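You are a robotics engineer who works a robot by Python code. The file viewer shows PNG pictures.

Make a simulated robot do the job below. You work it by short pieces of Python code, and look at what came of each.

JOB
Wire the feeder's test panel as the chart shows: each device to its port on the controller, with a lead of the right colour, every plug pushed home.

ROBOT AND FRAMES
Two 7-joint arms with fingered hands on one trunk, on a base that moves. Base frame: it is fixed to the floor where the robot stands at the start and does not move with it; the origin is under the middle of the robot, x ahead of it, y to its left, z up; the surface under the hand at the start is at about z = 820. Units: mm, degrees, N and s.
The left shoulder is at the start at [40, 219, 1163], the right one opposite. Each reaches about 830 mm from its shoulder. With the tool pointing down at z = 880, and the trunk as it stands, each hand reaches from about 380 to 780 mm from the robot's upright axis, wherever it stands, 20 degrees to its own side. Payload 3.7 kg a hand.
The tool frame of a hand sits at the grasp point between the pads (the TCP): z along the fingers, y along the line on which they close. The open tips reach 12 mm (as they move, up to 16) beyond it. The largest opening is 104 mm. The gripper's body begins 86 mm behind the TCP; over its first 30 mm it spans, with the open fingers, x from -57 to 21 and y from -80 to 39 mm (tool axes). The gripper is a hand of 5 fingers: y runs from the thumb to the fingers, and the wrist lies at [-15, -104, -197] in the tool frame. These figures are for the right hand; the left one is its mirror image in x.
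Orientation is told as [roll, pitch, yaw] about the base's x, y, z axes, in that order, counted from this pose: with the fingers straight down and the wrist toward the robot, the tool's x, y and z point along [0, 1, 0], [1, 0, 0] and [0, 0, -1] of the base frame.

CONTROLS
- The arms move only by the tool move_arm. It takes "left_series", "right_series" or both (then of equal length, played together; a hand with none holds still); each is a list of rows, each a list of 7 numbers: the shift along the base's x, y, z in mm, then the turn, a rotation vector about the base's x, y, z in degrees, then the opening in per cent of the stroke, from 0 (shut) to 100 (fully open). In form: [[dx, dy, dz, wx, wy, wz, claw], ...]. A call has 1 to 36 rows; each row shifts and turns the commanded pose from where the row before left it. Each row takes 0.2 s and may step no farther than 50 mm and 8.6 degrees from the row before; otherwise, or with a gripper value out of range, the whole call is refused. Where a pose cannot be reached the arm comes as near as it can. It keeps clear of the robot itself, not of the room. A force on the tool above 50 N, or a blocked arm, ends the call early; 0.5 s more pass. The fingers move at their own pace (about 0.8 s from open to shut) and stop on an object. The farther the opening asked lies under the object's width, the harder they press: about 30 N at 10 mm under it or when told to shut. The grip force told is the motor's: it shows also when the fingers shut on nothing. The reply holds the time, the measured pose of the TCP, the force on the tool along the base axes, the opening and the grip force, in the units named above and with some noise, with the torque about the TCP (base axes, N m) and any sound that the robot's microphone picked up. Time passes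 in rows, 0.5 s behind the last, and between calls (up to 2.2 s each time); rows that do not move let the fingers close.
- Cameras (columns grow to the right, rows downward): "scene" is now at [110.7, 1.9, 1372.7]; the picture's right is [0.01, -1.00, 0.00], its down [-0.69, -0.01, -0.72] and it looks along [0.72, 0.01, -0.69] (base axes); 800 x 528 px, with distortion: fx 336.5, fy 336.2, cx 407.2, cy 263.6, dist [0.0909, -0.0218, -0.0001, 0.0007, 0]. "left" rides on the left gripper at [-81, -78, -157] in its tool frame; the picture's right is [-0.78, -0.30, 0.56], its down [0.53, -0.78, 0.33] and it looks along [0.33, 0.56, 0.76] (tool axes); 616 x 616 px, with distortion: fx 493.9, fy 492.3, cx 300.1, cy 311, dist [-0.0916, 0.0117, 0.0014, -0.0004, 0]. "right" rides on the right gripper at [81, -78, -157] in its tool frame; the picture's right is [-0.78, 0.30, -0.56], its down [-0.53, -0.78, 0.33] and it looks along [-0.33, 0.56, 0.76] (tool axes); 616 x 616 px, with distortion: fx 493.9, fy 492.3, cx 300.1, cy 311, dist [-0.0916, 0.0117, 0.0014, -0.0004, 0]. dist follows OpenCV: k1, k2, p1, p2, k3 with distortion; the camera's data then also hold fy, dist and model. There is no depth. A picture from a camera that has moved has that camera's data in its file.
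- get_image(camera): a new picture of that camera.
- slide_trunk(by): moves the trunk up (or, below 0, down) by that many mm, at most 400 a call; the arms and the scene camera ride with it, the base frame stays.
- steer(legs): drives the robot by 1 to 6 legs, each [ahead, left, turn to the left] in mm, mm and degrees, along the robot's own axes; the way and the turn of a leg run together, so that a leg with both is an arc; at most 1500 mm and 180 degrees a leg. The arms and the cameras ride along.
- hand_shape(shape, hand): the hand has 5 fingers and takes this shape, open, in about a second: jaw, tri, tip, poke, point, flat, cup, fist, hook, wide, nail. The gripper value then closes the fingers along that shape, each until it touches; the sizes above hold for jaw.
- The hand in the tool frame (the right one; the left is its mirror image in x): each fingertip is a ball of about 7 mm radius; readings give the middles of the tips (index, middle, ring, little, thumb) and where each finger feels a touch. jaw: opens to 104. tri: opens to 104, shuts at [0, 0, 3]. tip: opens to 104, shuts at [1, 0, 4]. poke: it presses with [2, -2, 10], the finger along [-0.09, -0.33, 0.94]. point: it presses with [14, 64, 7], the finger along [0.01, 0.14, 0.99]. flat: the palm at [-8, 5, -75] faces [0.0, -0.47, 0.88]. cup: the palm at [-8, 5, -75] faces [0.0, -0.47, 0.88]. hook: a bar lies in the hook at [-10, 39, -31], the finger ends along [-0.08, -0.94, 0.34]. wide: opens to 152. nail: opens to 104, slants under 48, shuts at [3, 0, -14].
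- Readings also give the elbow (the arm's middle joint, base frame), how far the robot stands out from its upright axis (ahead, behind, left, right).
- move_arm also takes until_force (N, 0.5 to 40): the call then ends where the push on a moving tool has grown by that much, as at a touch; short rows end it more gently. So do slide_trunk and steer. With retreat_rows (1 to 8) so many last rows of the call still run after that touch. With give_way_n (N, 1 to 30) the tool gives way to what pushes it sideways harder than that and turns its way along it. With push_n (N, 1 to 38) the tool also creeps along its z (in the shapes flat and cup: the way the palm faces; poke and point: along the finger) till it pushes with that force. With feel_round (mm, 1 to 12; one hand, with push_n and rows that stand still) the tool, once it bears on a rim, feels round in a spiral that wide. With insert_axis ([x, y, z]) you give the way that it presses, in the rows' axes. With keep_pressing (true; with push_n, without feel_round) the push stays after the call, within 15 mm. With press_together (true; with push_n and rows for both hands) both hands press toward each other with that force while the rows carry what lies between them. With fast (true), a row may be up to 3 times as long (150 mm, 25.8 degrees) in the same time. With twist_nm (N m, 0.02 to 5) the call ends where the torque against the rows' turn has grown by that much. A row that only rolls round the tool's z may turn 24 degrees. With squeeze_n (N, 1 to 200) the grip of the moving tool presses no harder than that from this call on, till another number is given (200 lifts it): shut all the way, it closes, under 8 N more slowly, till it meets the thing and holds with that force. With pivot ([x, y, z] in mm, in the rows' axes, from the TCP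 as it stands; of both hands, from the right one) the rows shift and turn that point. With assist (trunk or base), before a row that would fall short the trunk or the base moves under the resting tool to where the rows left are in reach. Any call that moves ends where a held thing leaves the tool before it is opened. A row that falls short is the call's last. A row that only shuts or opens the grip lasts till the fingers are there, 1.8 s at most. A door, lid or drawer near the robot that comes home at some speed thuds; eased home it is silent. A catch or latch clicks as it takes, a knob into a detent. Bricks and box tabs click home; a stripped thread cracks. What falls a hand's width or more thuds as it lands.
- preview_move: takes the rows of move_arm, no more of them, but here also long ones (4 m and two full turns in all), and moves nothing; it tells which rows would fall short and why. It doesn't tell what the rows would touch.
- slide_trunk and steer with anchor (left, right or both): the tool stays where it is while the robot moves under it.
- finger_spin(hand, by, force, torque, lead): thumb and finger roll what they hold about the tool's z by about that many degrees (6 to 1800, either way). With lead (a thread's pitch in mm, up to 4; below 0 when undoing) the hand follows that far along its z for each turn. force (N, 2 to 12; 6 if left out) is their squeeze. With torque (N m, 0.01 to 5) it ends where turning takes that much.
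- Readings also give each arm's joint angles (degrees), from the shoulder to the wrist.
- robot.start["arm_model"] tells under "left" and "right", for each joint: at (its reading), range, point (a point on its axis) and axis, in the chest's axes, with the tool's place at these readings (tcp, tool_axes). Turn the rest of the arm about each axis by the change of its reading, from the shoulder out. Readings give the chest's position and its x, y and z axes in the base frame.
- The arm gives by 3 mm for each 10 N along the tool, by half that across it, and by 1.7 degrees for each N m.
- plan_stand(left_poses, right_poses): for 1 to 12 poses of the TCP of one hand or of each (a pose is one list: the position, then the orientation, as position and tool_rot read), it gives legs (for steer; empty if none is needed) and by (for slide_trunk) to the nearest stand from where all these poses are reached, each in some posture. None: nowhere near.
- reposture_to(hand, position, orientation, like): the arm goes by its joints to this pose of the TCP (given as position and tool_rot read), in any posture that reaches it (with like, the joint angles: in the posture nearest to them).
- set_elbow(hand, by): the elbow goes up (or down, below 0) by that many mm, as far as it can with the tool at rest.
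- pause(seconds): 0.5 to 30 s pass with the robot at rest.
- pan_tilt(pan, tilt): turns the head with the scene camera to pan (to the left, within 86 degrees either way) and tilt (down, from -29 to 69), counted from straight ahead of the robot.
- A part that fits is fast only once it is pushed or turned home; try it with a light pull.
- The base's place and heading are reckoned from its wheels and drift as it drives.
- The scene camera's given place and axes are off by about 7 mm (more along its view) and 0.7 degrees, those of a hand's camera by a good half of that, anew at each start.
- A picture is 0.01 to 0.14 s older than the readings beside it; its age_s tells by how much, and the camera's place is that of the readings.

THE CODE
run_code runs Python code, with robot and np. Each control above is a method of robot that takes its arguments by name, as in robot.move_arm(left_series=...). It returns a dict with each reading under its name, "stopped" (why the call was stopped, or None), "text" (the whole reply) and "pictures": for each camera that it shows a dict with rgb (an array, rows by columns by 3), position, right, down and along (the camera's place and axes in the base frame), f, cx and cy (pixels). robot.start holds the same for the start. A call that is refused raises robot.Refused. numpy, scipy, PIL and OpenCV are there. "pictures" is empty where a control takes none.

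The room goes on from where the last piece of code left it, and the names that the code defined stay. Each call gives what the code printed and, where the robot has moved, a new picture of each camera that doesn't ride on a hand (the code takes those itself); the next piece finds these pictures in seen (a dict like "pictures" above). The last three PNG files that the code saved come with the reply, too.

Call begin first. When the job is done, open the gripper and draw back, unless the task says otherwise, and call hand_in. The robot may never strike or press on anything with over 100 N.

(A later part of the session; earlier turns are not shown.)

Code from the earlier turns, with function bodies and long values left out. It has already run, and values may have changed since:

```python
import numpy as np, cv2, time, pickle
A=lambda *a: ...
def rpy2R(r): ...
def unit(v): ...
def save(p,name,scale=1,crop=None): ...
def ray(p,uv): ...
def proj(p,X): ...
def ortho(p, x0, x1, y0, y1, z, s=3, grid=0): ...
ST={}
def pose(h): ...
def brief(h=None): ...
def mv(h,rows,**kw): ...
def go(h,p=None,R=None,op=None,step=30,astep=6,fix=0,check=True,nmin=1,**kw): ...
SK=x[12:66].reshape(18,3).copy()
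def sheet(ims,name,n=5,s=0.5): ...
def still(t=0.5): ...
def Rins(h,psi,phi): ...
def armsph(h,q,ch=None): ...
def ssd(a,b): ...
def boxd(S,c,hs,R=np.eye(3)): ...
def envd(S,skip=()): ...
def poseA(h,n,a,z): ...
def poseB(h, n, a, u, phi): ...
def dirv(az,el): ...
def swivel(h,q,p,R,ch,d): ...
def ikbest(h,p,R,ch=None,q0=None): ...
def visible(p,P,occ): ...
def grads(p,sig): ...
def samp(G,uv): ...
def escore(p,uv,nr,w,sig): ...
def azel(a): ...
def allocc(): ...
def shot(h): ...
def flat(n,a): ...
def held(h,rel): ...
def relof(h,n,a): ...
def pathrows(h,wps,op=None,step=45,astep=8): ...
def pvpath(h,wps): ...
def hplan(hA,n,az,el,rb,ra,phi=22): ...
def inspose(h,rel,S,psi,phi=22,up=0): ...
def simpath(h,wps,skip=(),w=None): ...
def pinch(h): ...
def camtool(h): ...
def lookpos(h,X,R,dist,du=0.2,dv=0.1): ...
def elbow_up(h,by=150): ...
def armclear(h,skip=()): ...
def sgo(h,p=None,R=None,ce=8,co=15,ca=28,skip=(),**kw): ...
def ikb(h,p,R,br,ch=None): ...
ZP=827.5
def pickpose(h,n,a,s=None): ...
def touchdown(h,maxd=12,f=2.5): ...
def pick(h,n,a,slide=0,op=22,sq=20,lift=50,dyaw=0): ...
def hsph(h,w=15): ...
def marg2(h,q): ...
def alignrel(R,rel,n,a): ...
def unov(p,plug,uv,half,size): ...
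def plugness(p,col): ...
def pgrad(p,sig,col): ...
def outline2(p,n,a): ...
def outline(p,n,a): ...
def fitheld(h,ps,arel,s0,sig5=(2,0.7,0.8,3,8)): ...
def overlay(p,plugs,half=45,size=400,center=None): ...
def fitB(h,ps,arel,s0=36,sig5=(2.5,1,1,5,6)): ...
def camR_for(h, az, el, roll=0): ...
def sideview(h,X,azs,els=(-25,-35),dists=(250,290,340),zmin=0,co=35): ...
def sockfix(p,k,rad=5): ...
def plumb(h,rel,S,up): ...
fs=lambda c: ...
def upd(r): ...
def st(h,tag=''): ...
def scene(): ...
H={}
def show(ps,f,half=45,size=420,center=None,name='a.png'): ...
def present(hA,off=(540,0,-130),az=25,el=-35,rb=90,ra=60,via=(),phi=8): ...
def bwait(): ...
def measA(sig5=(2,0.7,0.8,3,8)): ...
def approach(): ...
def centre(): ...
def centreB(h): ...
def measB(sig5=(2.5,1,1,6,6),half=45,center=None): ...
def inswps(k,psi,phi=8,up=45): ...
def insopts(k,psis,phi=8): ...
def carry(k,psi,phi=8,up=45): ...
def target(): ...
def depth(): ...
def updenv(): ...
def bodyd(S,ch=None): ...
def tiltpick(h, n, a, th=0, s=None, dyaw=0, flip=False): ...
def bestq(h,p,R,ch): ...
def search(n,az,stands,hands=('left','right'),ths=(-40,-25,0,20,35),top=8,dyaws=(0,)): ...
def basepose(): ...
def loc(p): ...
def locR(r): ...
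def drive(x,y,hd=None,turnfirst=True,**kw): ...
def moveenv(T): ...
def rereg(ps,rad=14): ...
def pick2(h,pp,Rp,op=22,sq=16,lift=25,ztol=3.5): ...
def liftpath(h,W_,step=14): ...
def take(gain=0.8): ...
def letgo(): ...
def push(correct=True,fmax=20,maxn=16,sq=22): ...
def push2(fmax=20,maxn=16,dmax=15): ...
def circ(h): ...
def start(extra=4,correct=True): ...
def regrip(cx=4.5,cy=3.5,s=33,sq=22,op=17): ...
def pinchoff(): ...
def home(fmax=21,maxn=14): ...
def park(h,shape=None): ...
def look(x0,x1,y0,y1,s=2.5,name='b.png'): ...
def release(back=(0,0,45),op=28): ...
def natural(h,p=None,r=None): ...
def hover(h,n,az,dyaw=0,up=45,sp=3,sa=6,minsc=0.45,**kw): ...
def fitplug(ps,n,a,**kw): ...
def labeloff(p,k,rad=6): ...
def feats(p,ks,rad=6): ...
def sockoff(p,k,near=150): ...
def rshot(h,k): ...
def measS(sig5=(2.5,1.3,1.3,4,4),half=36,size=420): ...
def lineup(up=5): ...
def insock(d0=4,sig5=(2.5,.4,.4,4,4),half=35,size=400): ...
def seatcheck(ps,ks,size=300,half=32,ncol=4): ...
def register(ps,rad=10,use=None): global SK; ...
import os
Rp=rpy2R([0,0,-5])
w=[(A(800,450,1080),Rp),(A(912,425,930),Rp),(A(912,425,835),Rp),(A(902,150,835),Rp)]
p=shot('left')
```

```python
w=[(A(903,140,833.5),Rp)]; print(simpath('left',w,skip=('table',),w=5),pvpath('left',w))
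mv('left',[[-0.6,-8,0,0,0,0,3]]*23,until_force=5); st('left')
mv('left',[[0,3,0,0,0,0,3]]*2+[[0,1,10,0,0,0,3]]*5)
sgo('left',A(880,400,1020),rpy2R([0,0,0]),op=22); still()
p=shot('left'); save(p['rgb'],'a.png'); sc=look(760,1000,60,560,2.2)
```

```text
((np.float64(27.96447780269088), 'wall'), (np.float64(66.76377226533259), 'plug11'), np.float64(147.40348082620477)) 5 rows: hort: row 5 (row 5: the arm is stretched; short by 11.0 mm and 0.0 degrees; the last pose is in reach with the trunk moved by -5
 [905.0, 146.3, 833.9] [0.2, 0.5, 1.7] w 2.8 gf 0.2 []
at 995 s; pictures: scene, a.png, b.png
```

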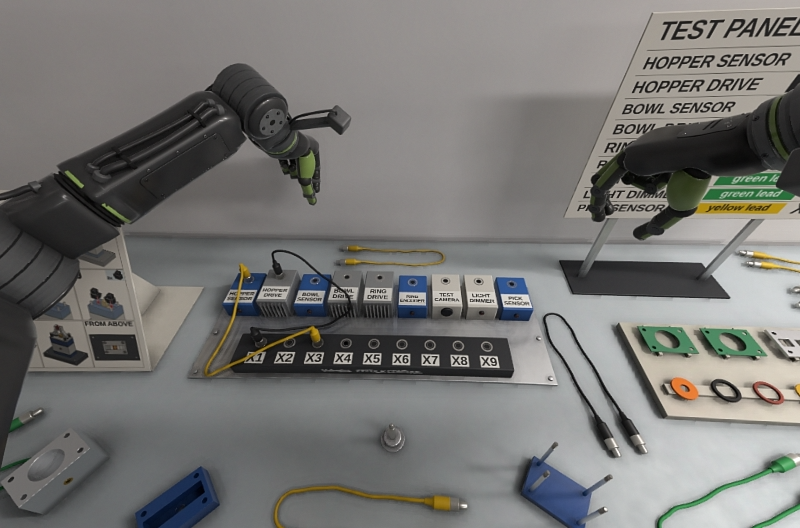

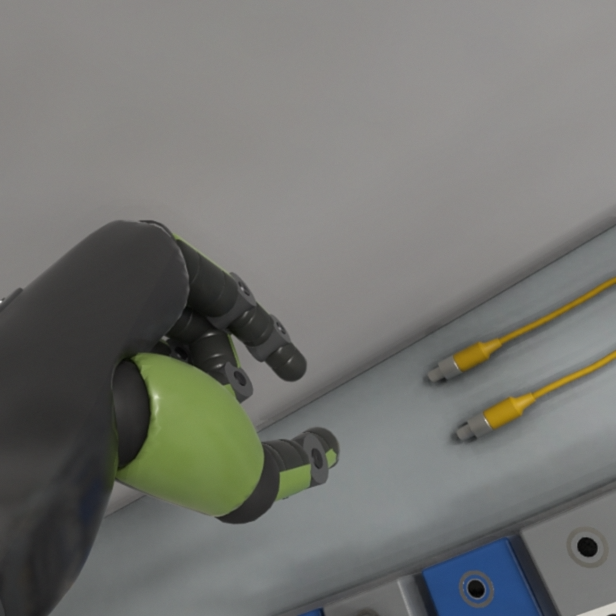

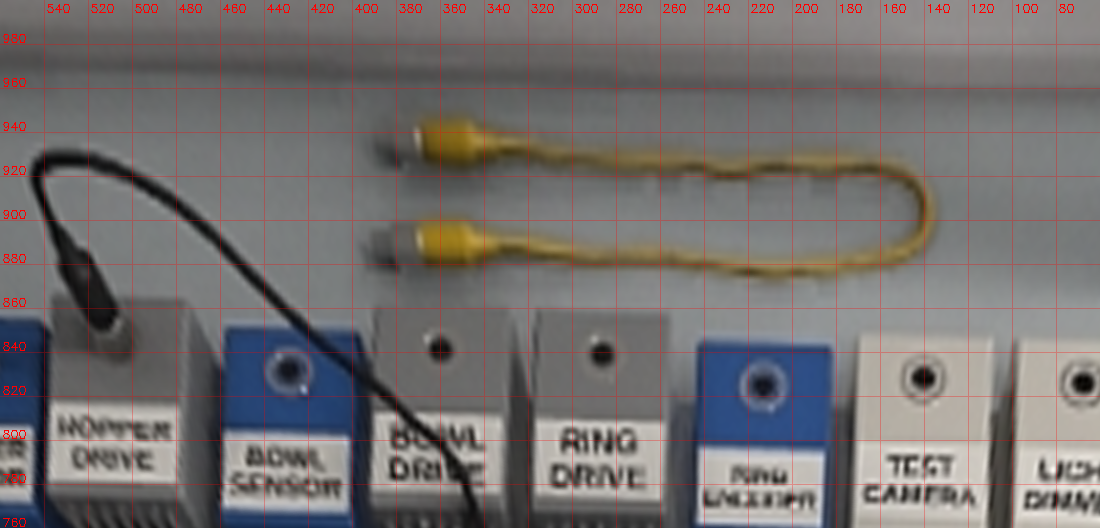

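```python
PL=hover('left',(892,394),88)
import dis; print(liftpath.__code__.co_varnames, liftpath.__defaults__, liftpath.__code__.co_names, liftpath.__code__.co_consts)
print(sorted(os.listdir('.'))[:80])
```

```text
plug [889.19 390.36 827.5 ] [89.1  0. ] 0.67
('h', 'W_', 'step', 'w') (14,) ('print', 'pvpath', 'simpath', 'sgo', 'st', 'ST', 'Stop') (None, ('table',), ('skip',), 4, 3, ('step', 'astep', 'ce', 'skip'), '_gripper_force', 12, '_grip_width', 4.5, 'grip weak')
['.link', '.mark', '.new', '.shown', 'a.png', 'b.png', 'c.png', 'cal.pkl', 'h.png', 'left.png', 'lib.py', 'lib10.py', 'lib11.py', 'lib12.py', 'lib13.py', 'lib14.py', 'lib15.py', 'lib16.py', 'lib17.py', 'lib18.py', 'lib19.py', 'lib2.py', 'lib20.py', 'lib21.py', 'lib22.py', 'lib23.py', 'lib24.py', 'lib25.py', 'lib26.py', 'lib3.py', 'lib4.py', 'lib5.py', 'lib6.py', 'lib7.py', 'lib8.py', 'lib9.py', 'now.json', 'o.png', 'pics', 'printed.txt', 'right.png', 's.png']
at 998 s; pictures: scene, h.png
```

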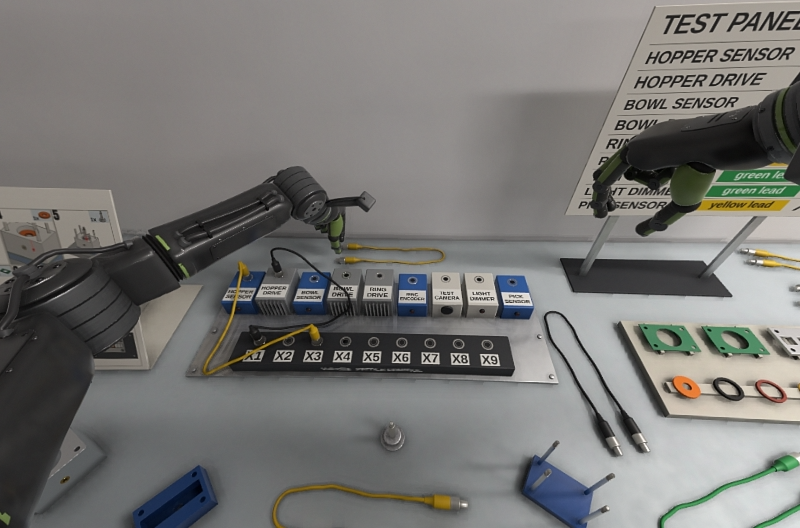

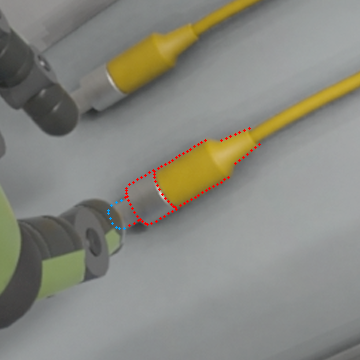

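```python
pick('left',*PL,sq=20)
W=[(A(880,345,960),rpy2R([0,-8,0])),(A(860,330,1100),rpy2R([0,-35,-5])),(A(840,340,1280),rpy2R([0,-55,-10])),(A(830,350,1450),rpy2R([0,-62,-10]))]
print(pvpath('left',W),simpath('left',W,skip=('table',)))
```

```text
touch True 832.0 [[-3.6, 19.6, 11.9], None, None, None, None]
left p [888.7, 372.7, 831.9] rot [0.0, 0.8, -0.9] F [-0.9, 0.2, 0.9] w 9.3 gf 20.5 q [70, 25, -80, 66, 46, -58, 49] stop None
[[-1.8, 7.1, 4.2], None, None, None, [-0.1, -7.1, 2.8]]
left p [888.5, 372.8, 882.6] rot [0.0, 0.7, -0.8] F [0.2, -0.2, -0.6] w 9.3 gf 19.4 q [74, 27, -77, 70, 49, -64, 48] stop None
[[-1.2, 7.5, 4.2], None, None, None, [0.5, -6.9, 2.0]]
ok ((np.float64(49.34387987622484), 'dev'), (np.float64(132.03327553869693), 'plug1'), np.float64(223.48797895524))
at 1005 s; pictures: scene
```

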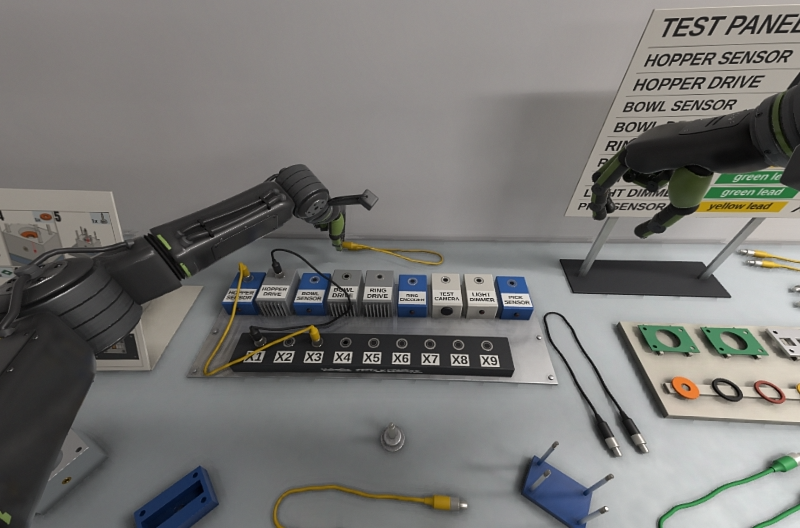

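```python
W=[(A(882,345,960),rpy2R([0,-8,0])),(A(875,330,1100),rpy2R([0,-35,-5])),(A(870,340,1280),rpy2R([0,-55,-10])),(A(850,350,1450),rpy2R([0,-62,-10]))]
liftpath('left',W); still(1); brief('left')
```

```text
ok ((np.float64(49.68622316460987), 'dev'), (np.float64(131.96069330464366), 'plug1'), np.float64(224.4891134824244))
 [882.1, 346.9, 960.0] [-0.4, -0.1, -1.0] w 9.3 gf 20.2 [[-0.9, 6.9, 3.3], [0.2, -6.9, 2.2]] 
 [875.3, 327.9, 1100.6] [-0.4, -0.8, -1.3] w 9.0 gf 19.9 [[-1.8, 7.3, 4.2], [-1.2, -6.7, 3.1]] 
 [870.7, 343.1, 1280.2] [-0.1, 0.7, -0.4] w 9.0 gf 20.4 [[-1.3, 7.4, 3.6], [-1.1, -7.6, 2.9]] 
 [849.3, 347.8, 1449.9] [-0.8, -0.2, -0.6] w 9.0 gf 20.0 [[-1.3, 7.3, 4.2], [-0.6, -6.7, 2.8]] 
left p [849.8, 347.5, 1449.7] rot [0.1, -62.2, -10.4] F [0.0, -0.1, 0.6] w 9.0 gf 20.0 q [110, 33, -62, 90, 33, -59, 52] stop None
at 1019 s; pictures: scene
```

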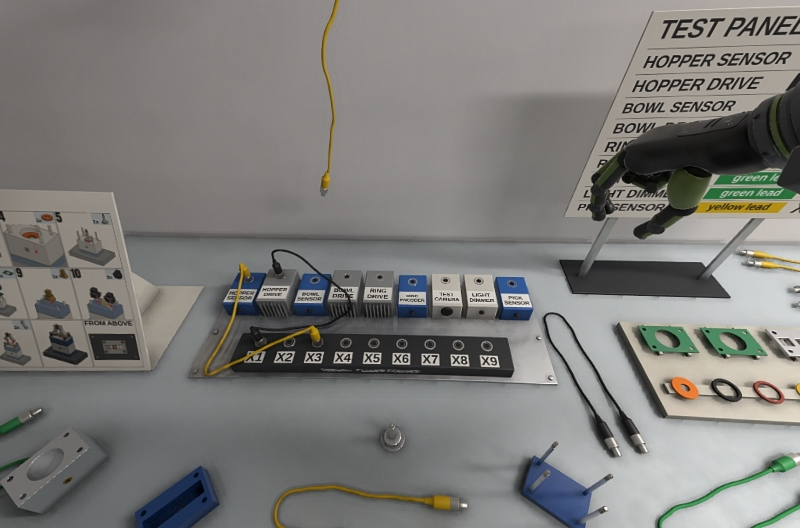

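```python
scA=scene()
liftpath('left',[(A(790,290,1450),rpy2R([0,-62,-12]))],step=10)
drive(116,410,0); still(1); scB=scene(); rereg([scB]); brief('left')
save(np.hstack([cv2.resize(s['rgb'][y:y+130,x:x+160],None,fx=4,fy=4,interpolation=cv2.INTER_CUBIC) for s,x,y in((scA,220,235),(scB,320,195))]),'a.png')
```

```text
ok ((np.float64(132.9883822144736), 'wall'), (np.float64(242.27215253982928), 'card'), np.float64(261.95903690264197))
 [791.1, 289.5, 1449.7] [0.1, 0.4, -0.2] w 8.4 gf 19.8 [[-1.1, 7.0, 4.1], [-0.5, -7.5, 3.7]] 
base [116.8, 411.6, -0.3] None
reg 23 [-0.17 -4.18 -0.15] res 0.13 0.36
left p [676.6, 471.1, 1449.2] rot [-0.4, -61.8, -11.8] F [0.3, 1.0, -0.1] w 8.2 gf 20.0 q [113, 29, -62, 99, 33, -70, 58] stop None
at 1029 s; pictures: scene, a.png
```

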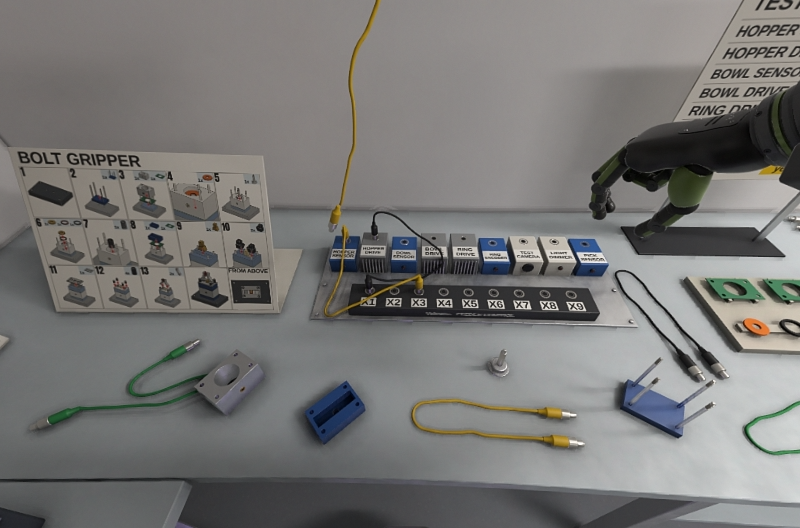

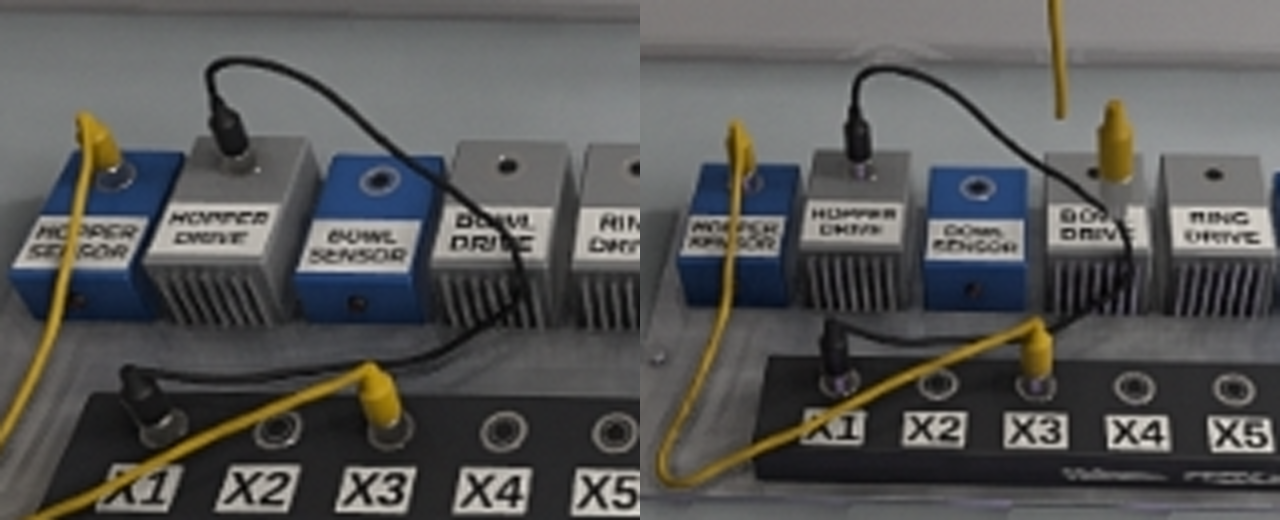

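```python
def curve3(pa,ua,pb,ub,n=300):
    ub=A(ub); t=np.linspace(0,len(ub)-1,n); U=np.c_[np.interp(t,range(len(ub)),ub[:,0]),np.interp(t,range(len(ub)),ub[:,1])]
    out=[]
    for u in ua:
        d=unit(np.ravel(ray(pa,u))); s=np.linspace(150,1000,851); P=pa['position']+s[:,None]*d; P=P[(P[:,2]>818)&(P[:,2]<1050)]
        D=np.linalg.norm(proj(pb,P)[:,None]-U[None],axis=2).min(1); i=D.argmin(); out.append(np.r_[P[i],D[i]])
    return A(out)
ua=A([(212,72),(240,61),(290,73),(340,108),(400,158),(460,197),(505,238),(521,280),(510,310),(470,340),(420,362),(300,378),(200,378)])/4+A(220,235)
ub=(A([(856,100),(862,75),(885,68),(940,84),(1000,130),(1060,172),(1110,212),(1128,255),(1118,295),(1060,330),(960,342),(880,335),(832,322)])-A(640,0))/4+A(320,195)
sa=dict(scA); sa['position']=scA['position']+A(0,-4,0)
print(curve3(sa,ua,scB,ub).round(0))
W=[(A(560,420,1440),rpy2R([0,-62,-20])),(A(550,420,1340),rpy2R([0,-58,-20]))]
print(pvpath('left',W))
liftpath('left',W[:1],step=8); still(2)
```

```text
[[ 794.  471.  945.    0.]
 [ 794.  457.  951.    0.]
 [ 794.  436.  944.    0.]
 [ 779.  411.  936.    0.]
 [ 755.  381.  926.    0.]
 [ 747.  355.  908.    0.]
 [ 739.  336.  888.    0.]
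 [ 730.  330.  867.    0.]
 [ 716.  334.  862.    0.]
 [ 722.  359.  829.    0.]
 [ 652.  357.  913.    0.]
 [ 561.  355. 1040.    0.]
 [ 667.  459.  883.    0.]]
ok
ok ((np.float64(315.57807254136986), 'wall'), (np.float64(338.1798553264711), 'alu'), np.float64(235.37959271681092))
 [561.2, 419.0, 1441.1] [-0.6, 0.8, -0.9] w 8.6 gf 20.1 [[-0.1, 6.6, 2.7], [-1.6, -6.7, 2.8]]
at 1039 s; pictures: scene
```

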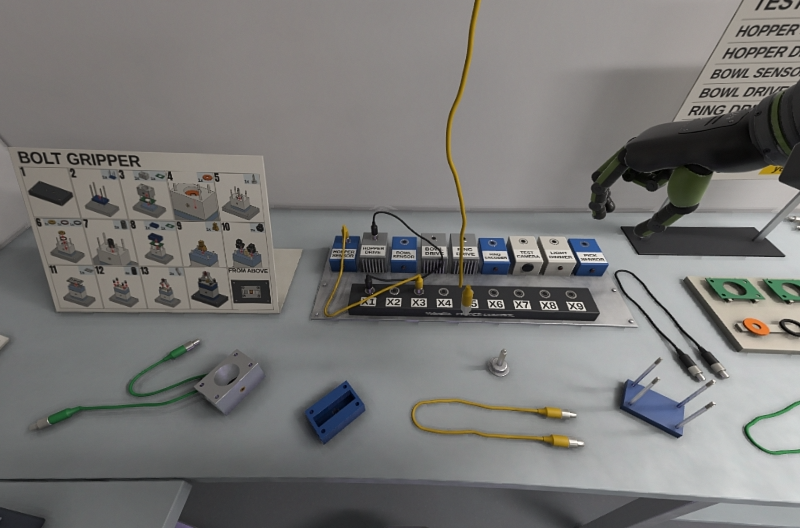

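```python
still(2)
liftpath('left',[(A(555,425,1330),rpy2R([0,-58,-20]))],step=8); still(1)
s1=scene()
liftpath('left',[(A(555,425,1295),rpy2R([0,-55,-20]))],step=6); still(.5)
s2=scene()
save(np.hstack([cv2.resize(s['rgb'][200:440,340:560],None,fx=2.5,fy=2.5,interpolation=cv2.INTER_CUBIC) for s in(s1,s2)]),'a.png')
```

```text
ok ((np.float64(386.7754661013655), 'card'), (np.float64(319.73774614012996), 'card'), np.float64(198.80066655556544))
 [554.2, 425.7, 1330.7] [0.4, -0.2, 0.0] w 8.5 gf 19.4 [[-1.1, 7.3, 2.6], [-1.0, -6.7, 3.0]] 
ok ((np.float64(367.51843911097944), 'card'), (np.float64(311.93865953039193), 'card'), np.float64(192.43466546544335))
 [554.8, 424.2, 1293.6] [-0.3, 0.3, 0.2] w 8.5 gf 20.8 [[-1.3, 7.1, 3.0], [-1.5, -7.2, 2.3]]
at 1053 s; pictures: scene, a.png
```

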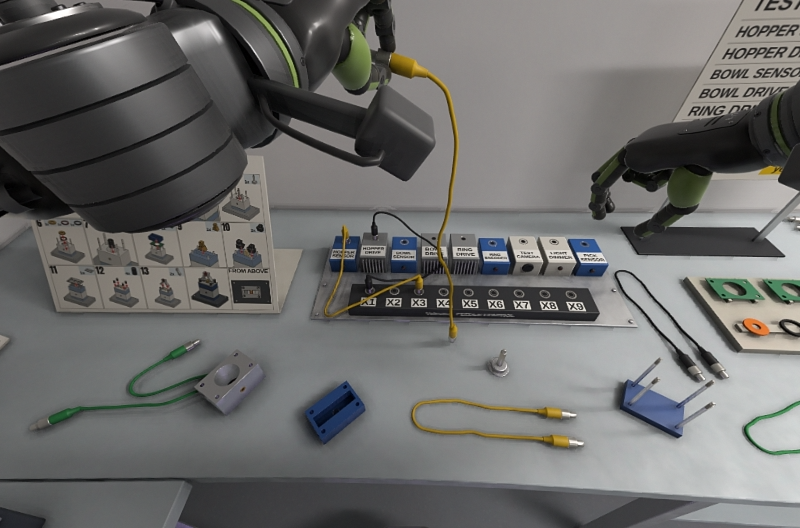

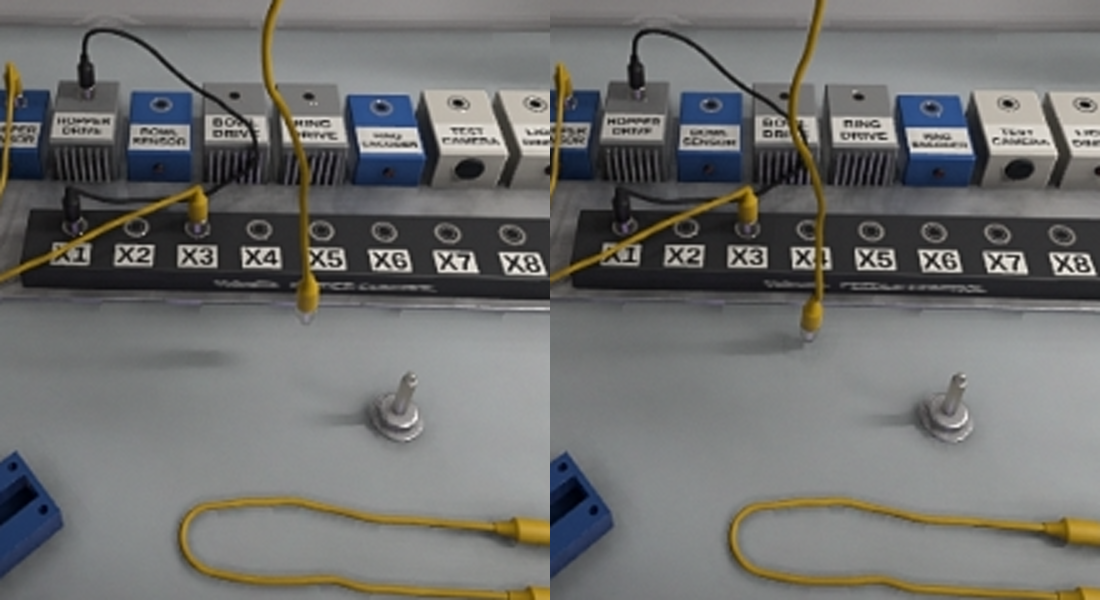

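```python
liftpath('left',[(A(515,490,1255),rpy2R([0,-50,-20])),(A(510,530,1190),rpy2R([0,-40,-20]))],step=8); still(.5)
s1=scene(); save(ortho(s1,380,700,200,620,ZP,2,20),'b.png')
present('left')
```

```text
4 rows: hort: row 2, 3, 4 (row 2: joint 4 at its end (1 is at the shoulder); short by 18.0 mm and 1.0 degrees; the last pose is in reach ((np.float64(295.97509801760964), 'card'), (np.float64(287.75124996614466), 'alu'), np.float64(205.87447250488748))
Traceback (most recent call last):
  File "code160", line 1, in <module>
    liftpath('left',[(A(515,490,1255),rpy2R([0,-50,-20])),(A(510,530,1190),rpy2R([0,-40,-20]))],step=8); still(.5)
    ~~~~~~~~^^^^^^^^^^^^^^^^^^^^^^^^^^^^^^^^^^^^^^^^^^^^^^^^^^^^^^^^^^^^^^^^^^^^^^^^^^^^^^^^^^^^^^^^^^^
  File "code98", line 7, in liftpath
    sgo(h,*w,step=step,astep=4,ce=3,skip=('table',)); st(h)
    ~~~^^^^^^^^^^^^^^^^^^^^^^^^^^^^^^^^^^^^^^^^^^^^^
Stop: preview 2 rows: hort: row 2 (row 2: joint 4 at its end (1 is at the shoulder); short by 18.0 mm and 1.0 degrees; the last pose is in reach with
at 1056 s; pictures: scene
```

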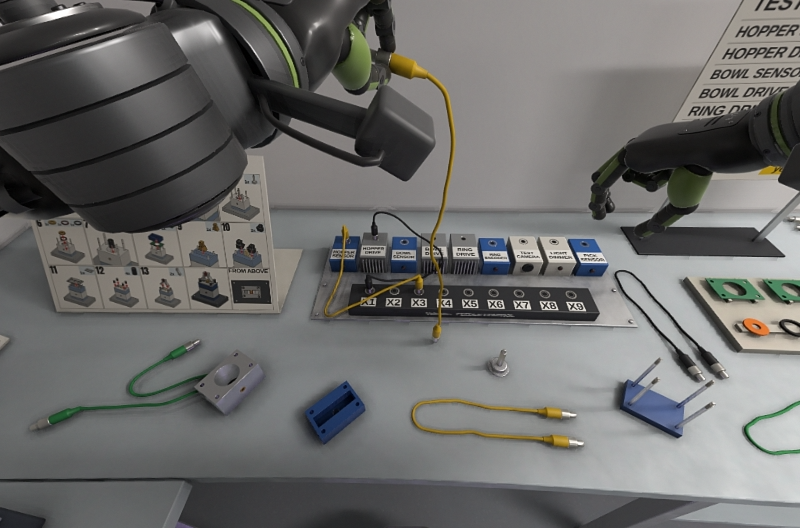

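```python
for yaw,pt in((-45,-45),(-55,-40),(-35,-30)):
    W=[(A(545,440,1272),rpy2R([0,-48,-28])),(A(525,480,1240),rpy2R([0,pt,yaw])),(A(515,510,1180),rpy2R([0,pt+12,yaw]))]
    r=pvpath('left',W); print(yaw,pt,r)
    if r=='ok': break
if r=='ok':
    liftpath('left',W,step=8); still(.5)
    s1=scene(); save(ortho(s1,380,700,200,620,ZP,2,20),'b.png')
```

```text
-45 -45 ok
ok ((np.float64(294.2952334056324), 'card'), (np.float64(298.6548032636178), 'alu'), np.float64(214.03666023875252))
 [548.0, 441.5, 1270.3] [-0.3, -0.1, 0.5] w 8.5 gf 19.8 [[-0.8, 6.3, 2.8], [-1.0, -7.0, 2.6]] 
 [522.9, 478.7, 1241.0] [0.5, 0.3, -0.8] w 8.5 gf 19.6 [[-1.5, 7.8, 2.9], [-0.6, -7.0, 3.1]] 
 [515.2, 510.9, 1181.8] [0.4, 0.2, -0.2] w 8.5 gf 20.1 [[-1.2, 6.4, 2.4], [-0.9, -7.7, 2.0]]
at 1067 s; pictures: scene, b.png
```

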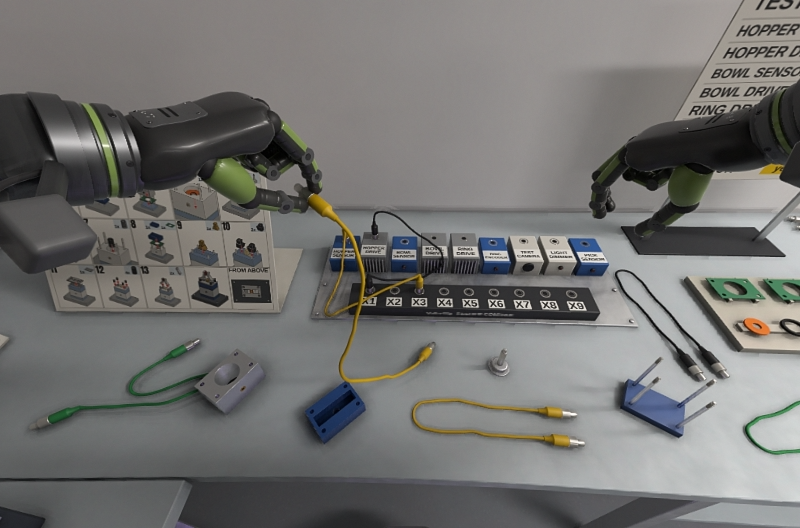

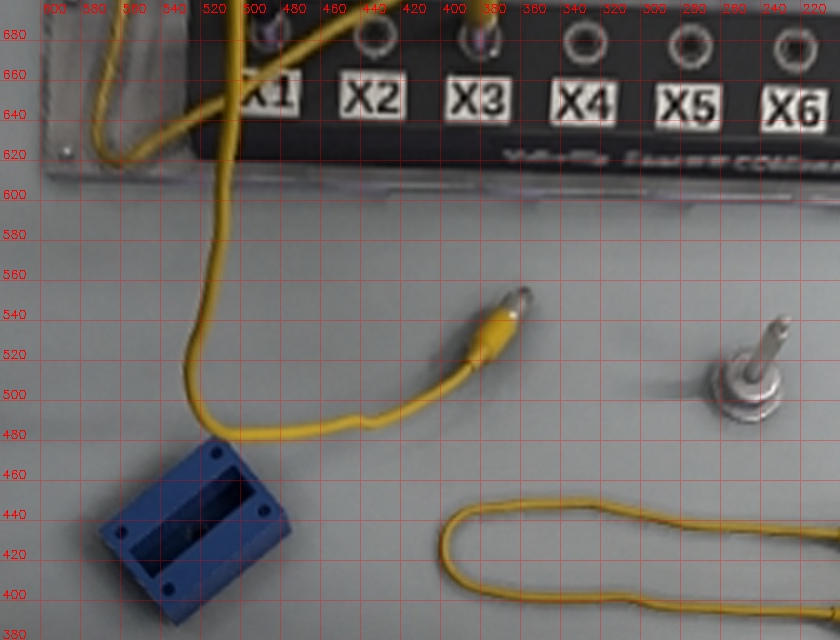

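```python
sgo('left',A(570,480,1130),rpy2R([0,-25,-45]),step=12)
present('left'); approach()
```

```text
inA [15.74  1.68 -1.92] [ 0.94  0.04 -0.34] 0.57 off [-0.09 -0.43 -1.45] inB [68.46 -3.93 44.49] [-0.44  0.14  0.89]
inA [15.13  1.4  -3.61] [ 0.93  0.04 -0.36] 0.57 off [-0.75  0.39 -1.06] inB [-1.35  1.18  3.73] [-0.16  0.    0.99]
at 1081 s; pictures: scene, a.png
```

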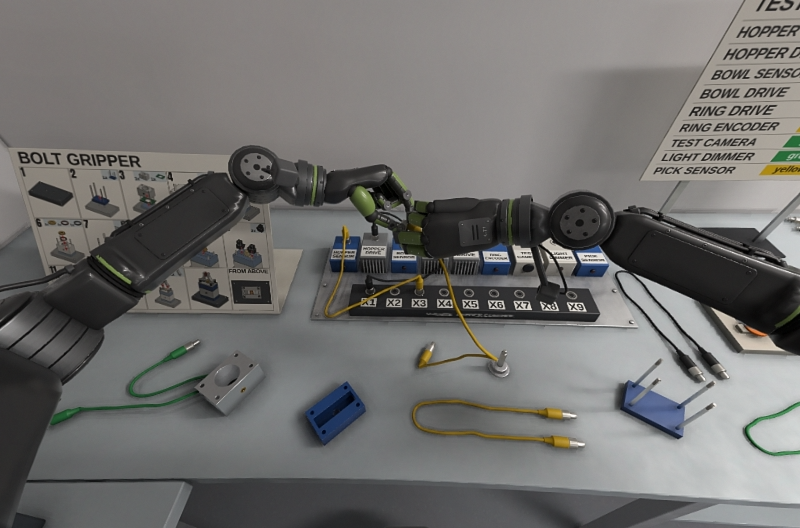

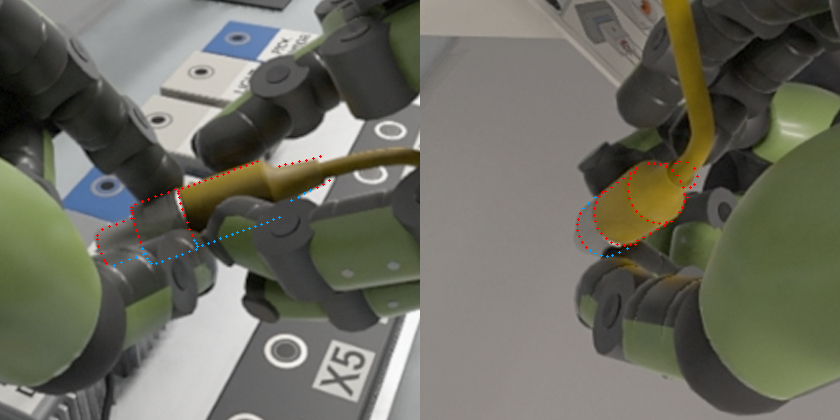

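```python
take(); insopts(2,[0,20,40])
```

```text
6% [626.7, 391.0, 1045.1] [1.54, -1.22, 0.48] w 8.9 gf 7.1 [[7.3, 6.7, 2.8], [-4.0, 4.6, 6.3], [2.2, -5.9, 2.5]] 
    [[8.4, 10.6, 4.0], [-9.4, 7.9, 1.9], [0.0, -10.9, 2.5]]
2.5% [626.7, 391.0, 1045.2] [1.41, -0.97, 0.64] w 7.2 gf 16.5 [[6.9, 7.2, 2.9], [-4.4, 4.5, 6.8], [2.0, -6.3, 2.9]] 
    [[8.4, 10.6, 4.0], [-9.4, 7.9, 1.9], [0.0, -10.9, 2.5]]
alone [626.4, 391.4, 1044.9] [0.3, -0.4, 0.3] w 5.6 gf 10.0 [[6.5, 7.2, 4.7], [-3.5, 4.6, 3.6], [1.9, -6.0, 3.5]] 
    [[8.7, 11.3, 3.1], [-8.9, 6.2, 1.4], [-0.2, -11.2, 2.4]]
inB [-3.8   0.31 39.85] [-0.15 -0.04  0.99] 0.57 off [0.81 0.38 0.08]
0 hand 46 plug1 arm 50 posts other 38 ok
20 hand 43 plug1 arm 107 posts other 65 ok
40 hand 34 plug1 arm 118 posts other 89 ok
at 1091 s; pictures: scene, a.png
```

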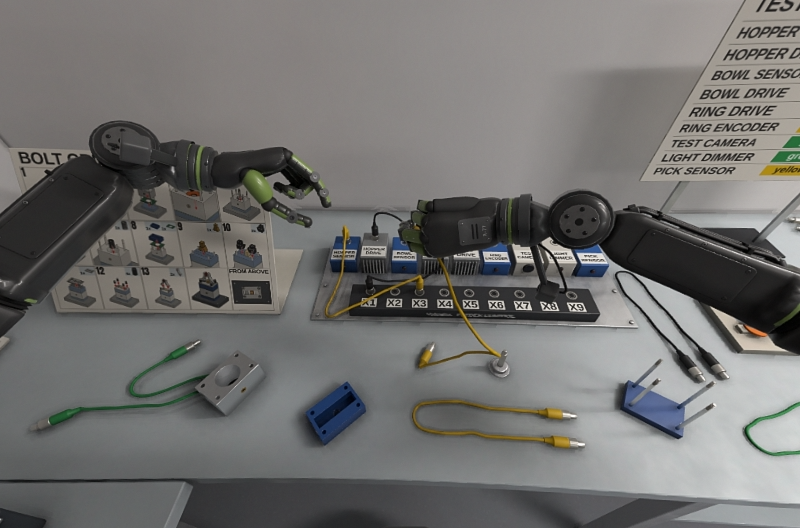

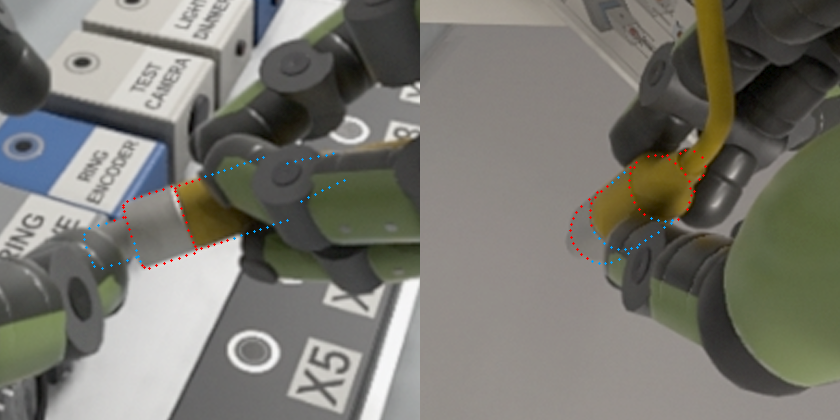

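```python
H['k']=2; hB='right'
p,R=inspose(hB,H['relB'],SK[2],20,phi=8,up=0); p0=pose(hB)[0]
W=[(A(700,380,1050),R),(p+A(26,-5,110),R),(p+A(26,-5,35),R),(p+A(0,0,25),R)]
print(pvpath(hB,W),simpath(hB,W,skip=('dev',)))
for w in W[:2]: sgo(hB,*w,step=12,astep=5)
st(hB)
sideview('left',SK[2]+A(0,0,35),[-55,-40,-25],zmin=935,dists=(290,340,400))
ps=[shot('left'),shot('right')]; sheet(ps,'a.png',2,1)
```

```text
ok ((np.float64(43.63306190371604), 'plug1'), (np.float64(118.15499727059978), 'posts'), np.float64(67.58766336739845))
 [823.9, 404.3, 1012.8] [-0.9, -0.2, 0.5] w 6.0 gf 11.3 [[8.0, 7.9, 4.0], [-4.9, 2.1, 7.1], [2.8, -5.5, 2.8]] 
view 290 -25 -25 25
at 1103 s; pictures: scene, a.png
```

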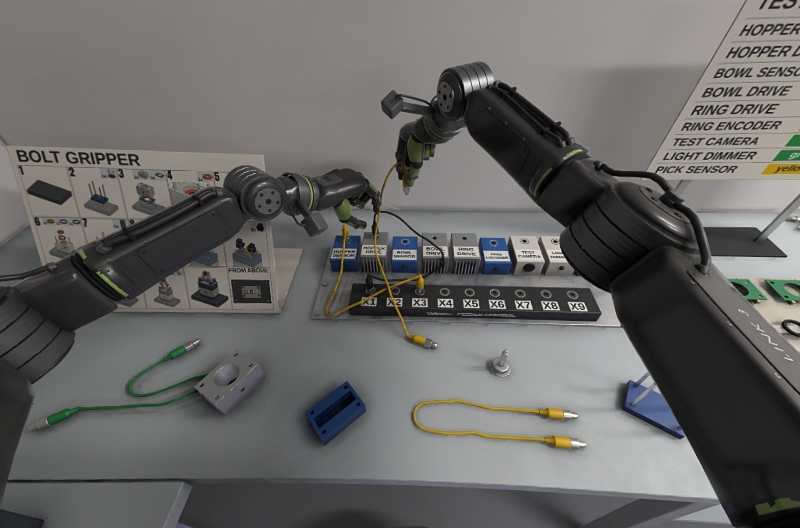

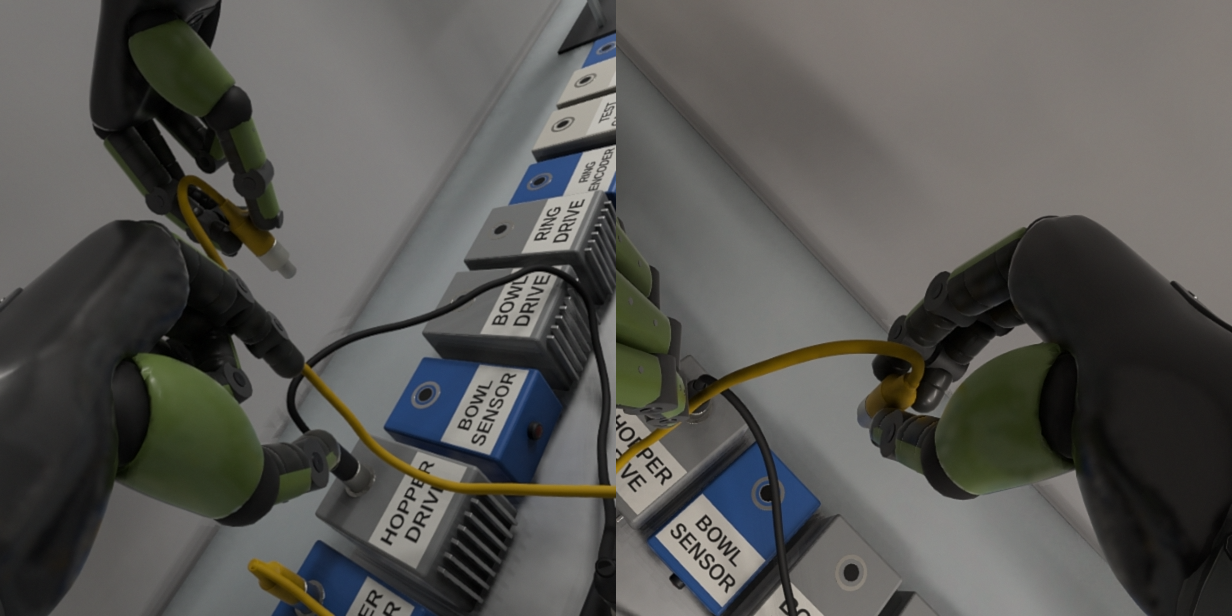

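```python
go(hB,*W[2],step=8,until_force=4); st(hB); go(hB,*W[3],step=5,until_force=4); st(hB); still(); measS(half=55)
```

```text
[822.5, 403.5, 940.0] [-0.3, 0.2, 0.2] w 3.9 gf 6.6 [[8.1, 7.5, 3.7], [-3.2, 3.1, 2.2], [2.0, -5.7, 4.1]] 
 [798.0, 407.0, 930.4] [-0.6, -0.6, 0.4] w 4.2 gf 3.0 [[8.0, 6.7, 4.6], [-3.2, 4.0, 3.4], [0.9, -5.6, 3.1]] 
reg [-0.85 -0.3 ] 5 [-0.52 -0.67] 4 inB [ 2.53 -1.82 40.87] [ 0.   -0.06  1.  ] 0.56 nose-sock [-3.25  4.17 25.03] axis [-0.08  0.13 -0.99]
at 1109 s; pictures: scene, a.png
```

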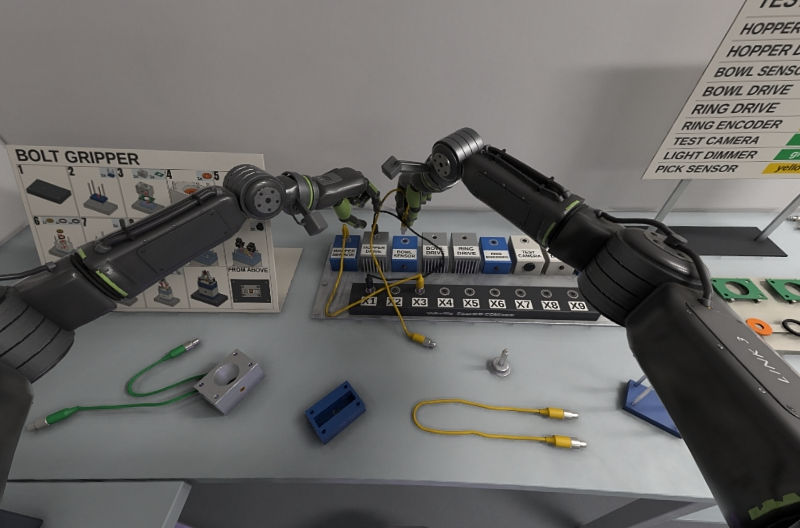

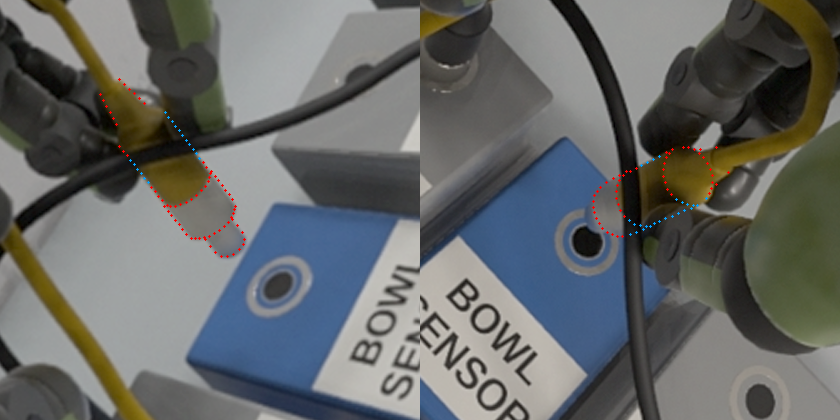

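```python
lineup()
```

```text
reg [-0.87 -0.26] 5 [-0.54  0.31] 3 inB [ 4.77 -3.48 40.59] [ 0.05 -0.12  0.99] 0.59 nose-sock [-1.3   1.35  5.1 ] axis [-0.06  0.03 -1.  ]
 [798.4, 408.2, 910.9] [-0.01, -0.32, -0.19] w 4.2 gf 3.7 [[7.2, 7.3, 3.2], [-3.5, 3.2, 3.2], [1.2, -5.8, 2.9]]
at 1111 s; pictures: scene, a.png
```

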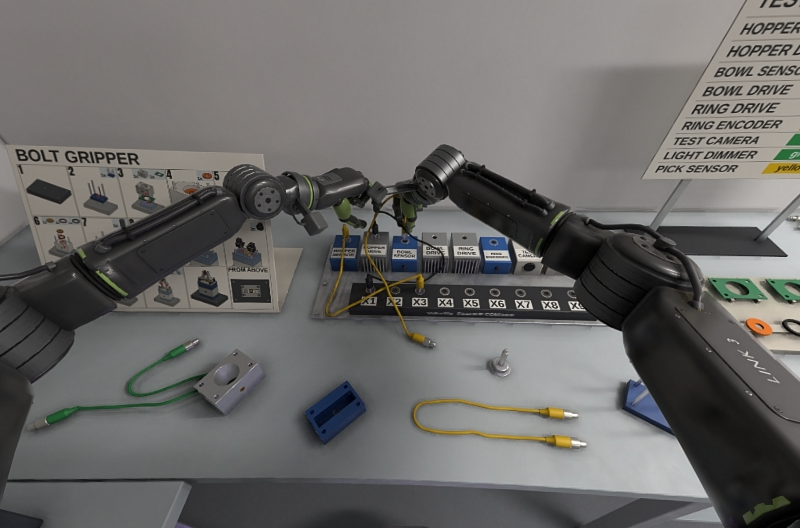

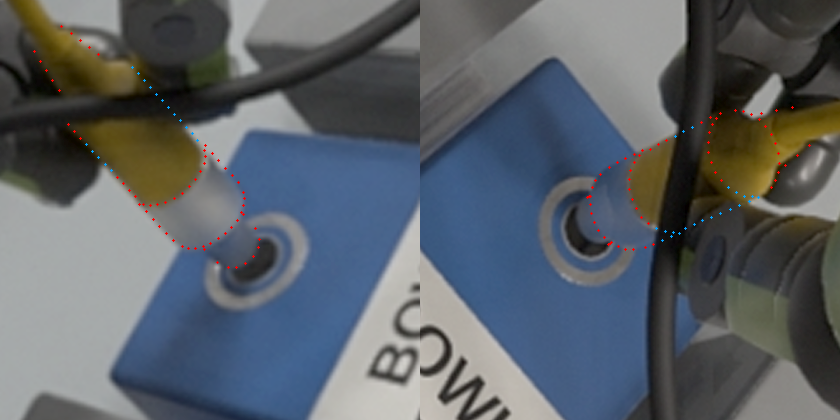

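```python
start()
```

```text
0.8:[0.1, -0.6, 1.0] 2.3:[-0.3, -0.2, 2.6] 3.4:[0.5, -0.4, 3.7] 5.2:[0.6, -0.6, 3.9] 7.1:[0.7, -0.6, 4.3] 9.4:[0.7, -0.9, 4.1]
 [798.8, 407.0, 896.4] [0.74, -0.88, 4.1] w 1.9 gf 3.0 [[7.0, 7.1, 5.5], [-3.3, 3.6, 3.4], [0.2, -6.5, 4.5]] 
in socket: depth 3.9 axis [-0.07 -0.   -1.  ] 0.54 5 3
at 1119 s; pictures: scene, a.png
```

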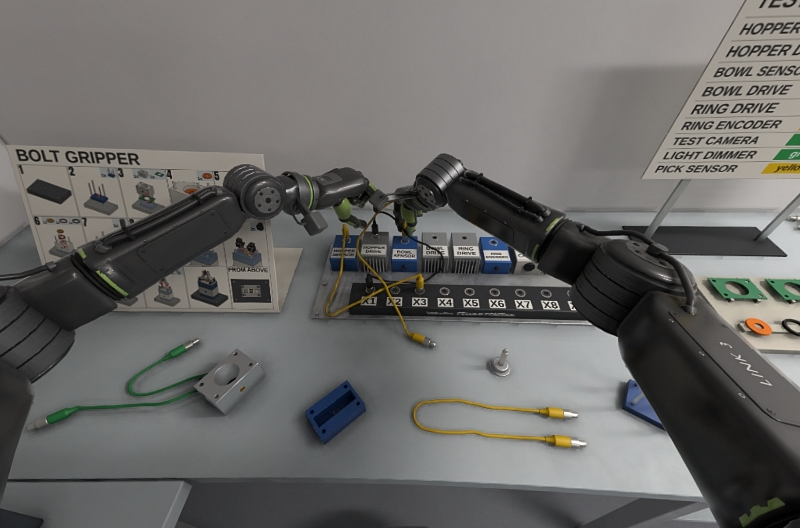

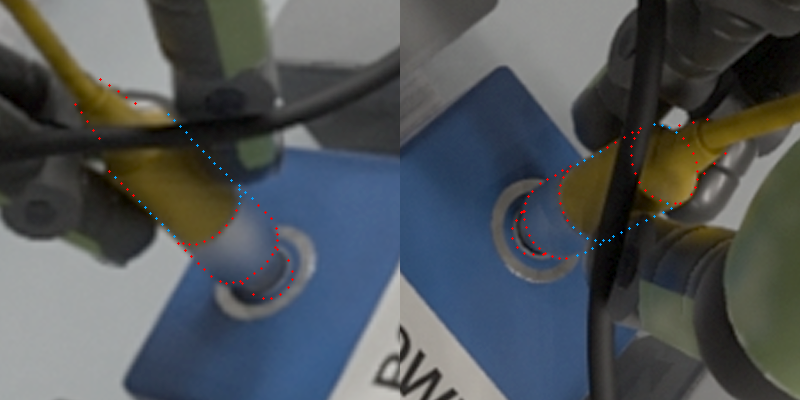

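```python
regrip()
o=pinchoff(); print(o)
if o is not None and H['d']>2.5 and ST[H['hB']+'_gripper_force']>8: ok=home()
```

```text
shifted [793.6, 405.6, 898.0] [0.0, 0.3, 0.1] w 17.5 gf 0.0 [] 
shut [794.1, 408.2, 897.6] [0.44, 0.13, 0.12] w 1.0 gf 15.1 [[7.8, 10.6, 5.0], [-4.9, 6.3, -1.9], [-1.2, -0.9, 1.9]] 
    [[10.6, 13.4, 4.9], [-10.3, 0.2, 1.1], [-0.2, -5.1, 2.1]]
in socket: depth 3.8 axis [-0.09 -0.04 -0.99] 0.49 5 3
[0.14 2.75]
  >> heard snap
3.8:[0, 0, 0][0.1, 2.8] 3.6:[-1, 2, 4][-0.1, 2.5] 4.8:[-2, 3, 7][-1.3, 2.0] 5.2:[-2, 2, 11][-0.5, 3.2] 6.9:[-2, 2, 12][-0.8, 4.1] 6.5:[-1, 3, 13][-1.7, 3.6] 9.6:[-1, 3, 11][-0.9, 2.9] 9.9:[0, 3, 11][-1.4, 3.3] 10.7:[-2, 1, 14][-0.7, 2.9]
 [793.2, 407.1, 890.6] [-2.29, 1.13, 14.47] w 0.0 gf 22.7 [[7.2, 11.8, 5.3], [-3.8, 3.5, -2.3], [1.7, -1.4, 3.7]] 
SNAP
at 1131 s; pictures: scene, a.png
```

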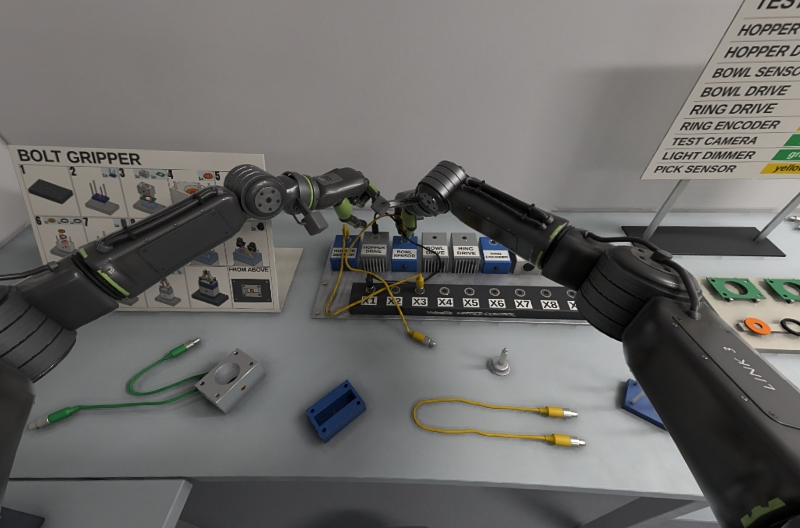

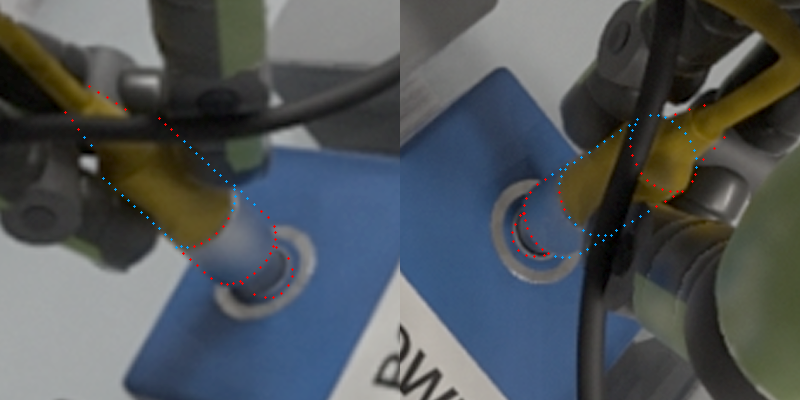

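```python
release(back=(5,-15,50))
```

```text
away [797.0, 389.1, 934.6] [0.3, 0.1, -0.5] w 28.2 gf 0.1 [] 
in socket: depth 9.7 axis [-0.02 -0.04 -1.  ] 0.62 6 3
at 1138 s; pictures: scene, a.png
```

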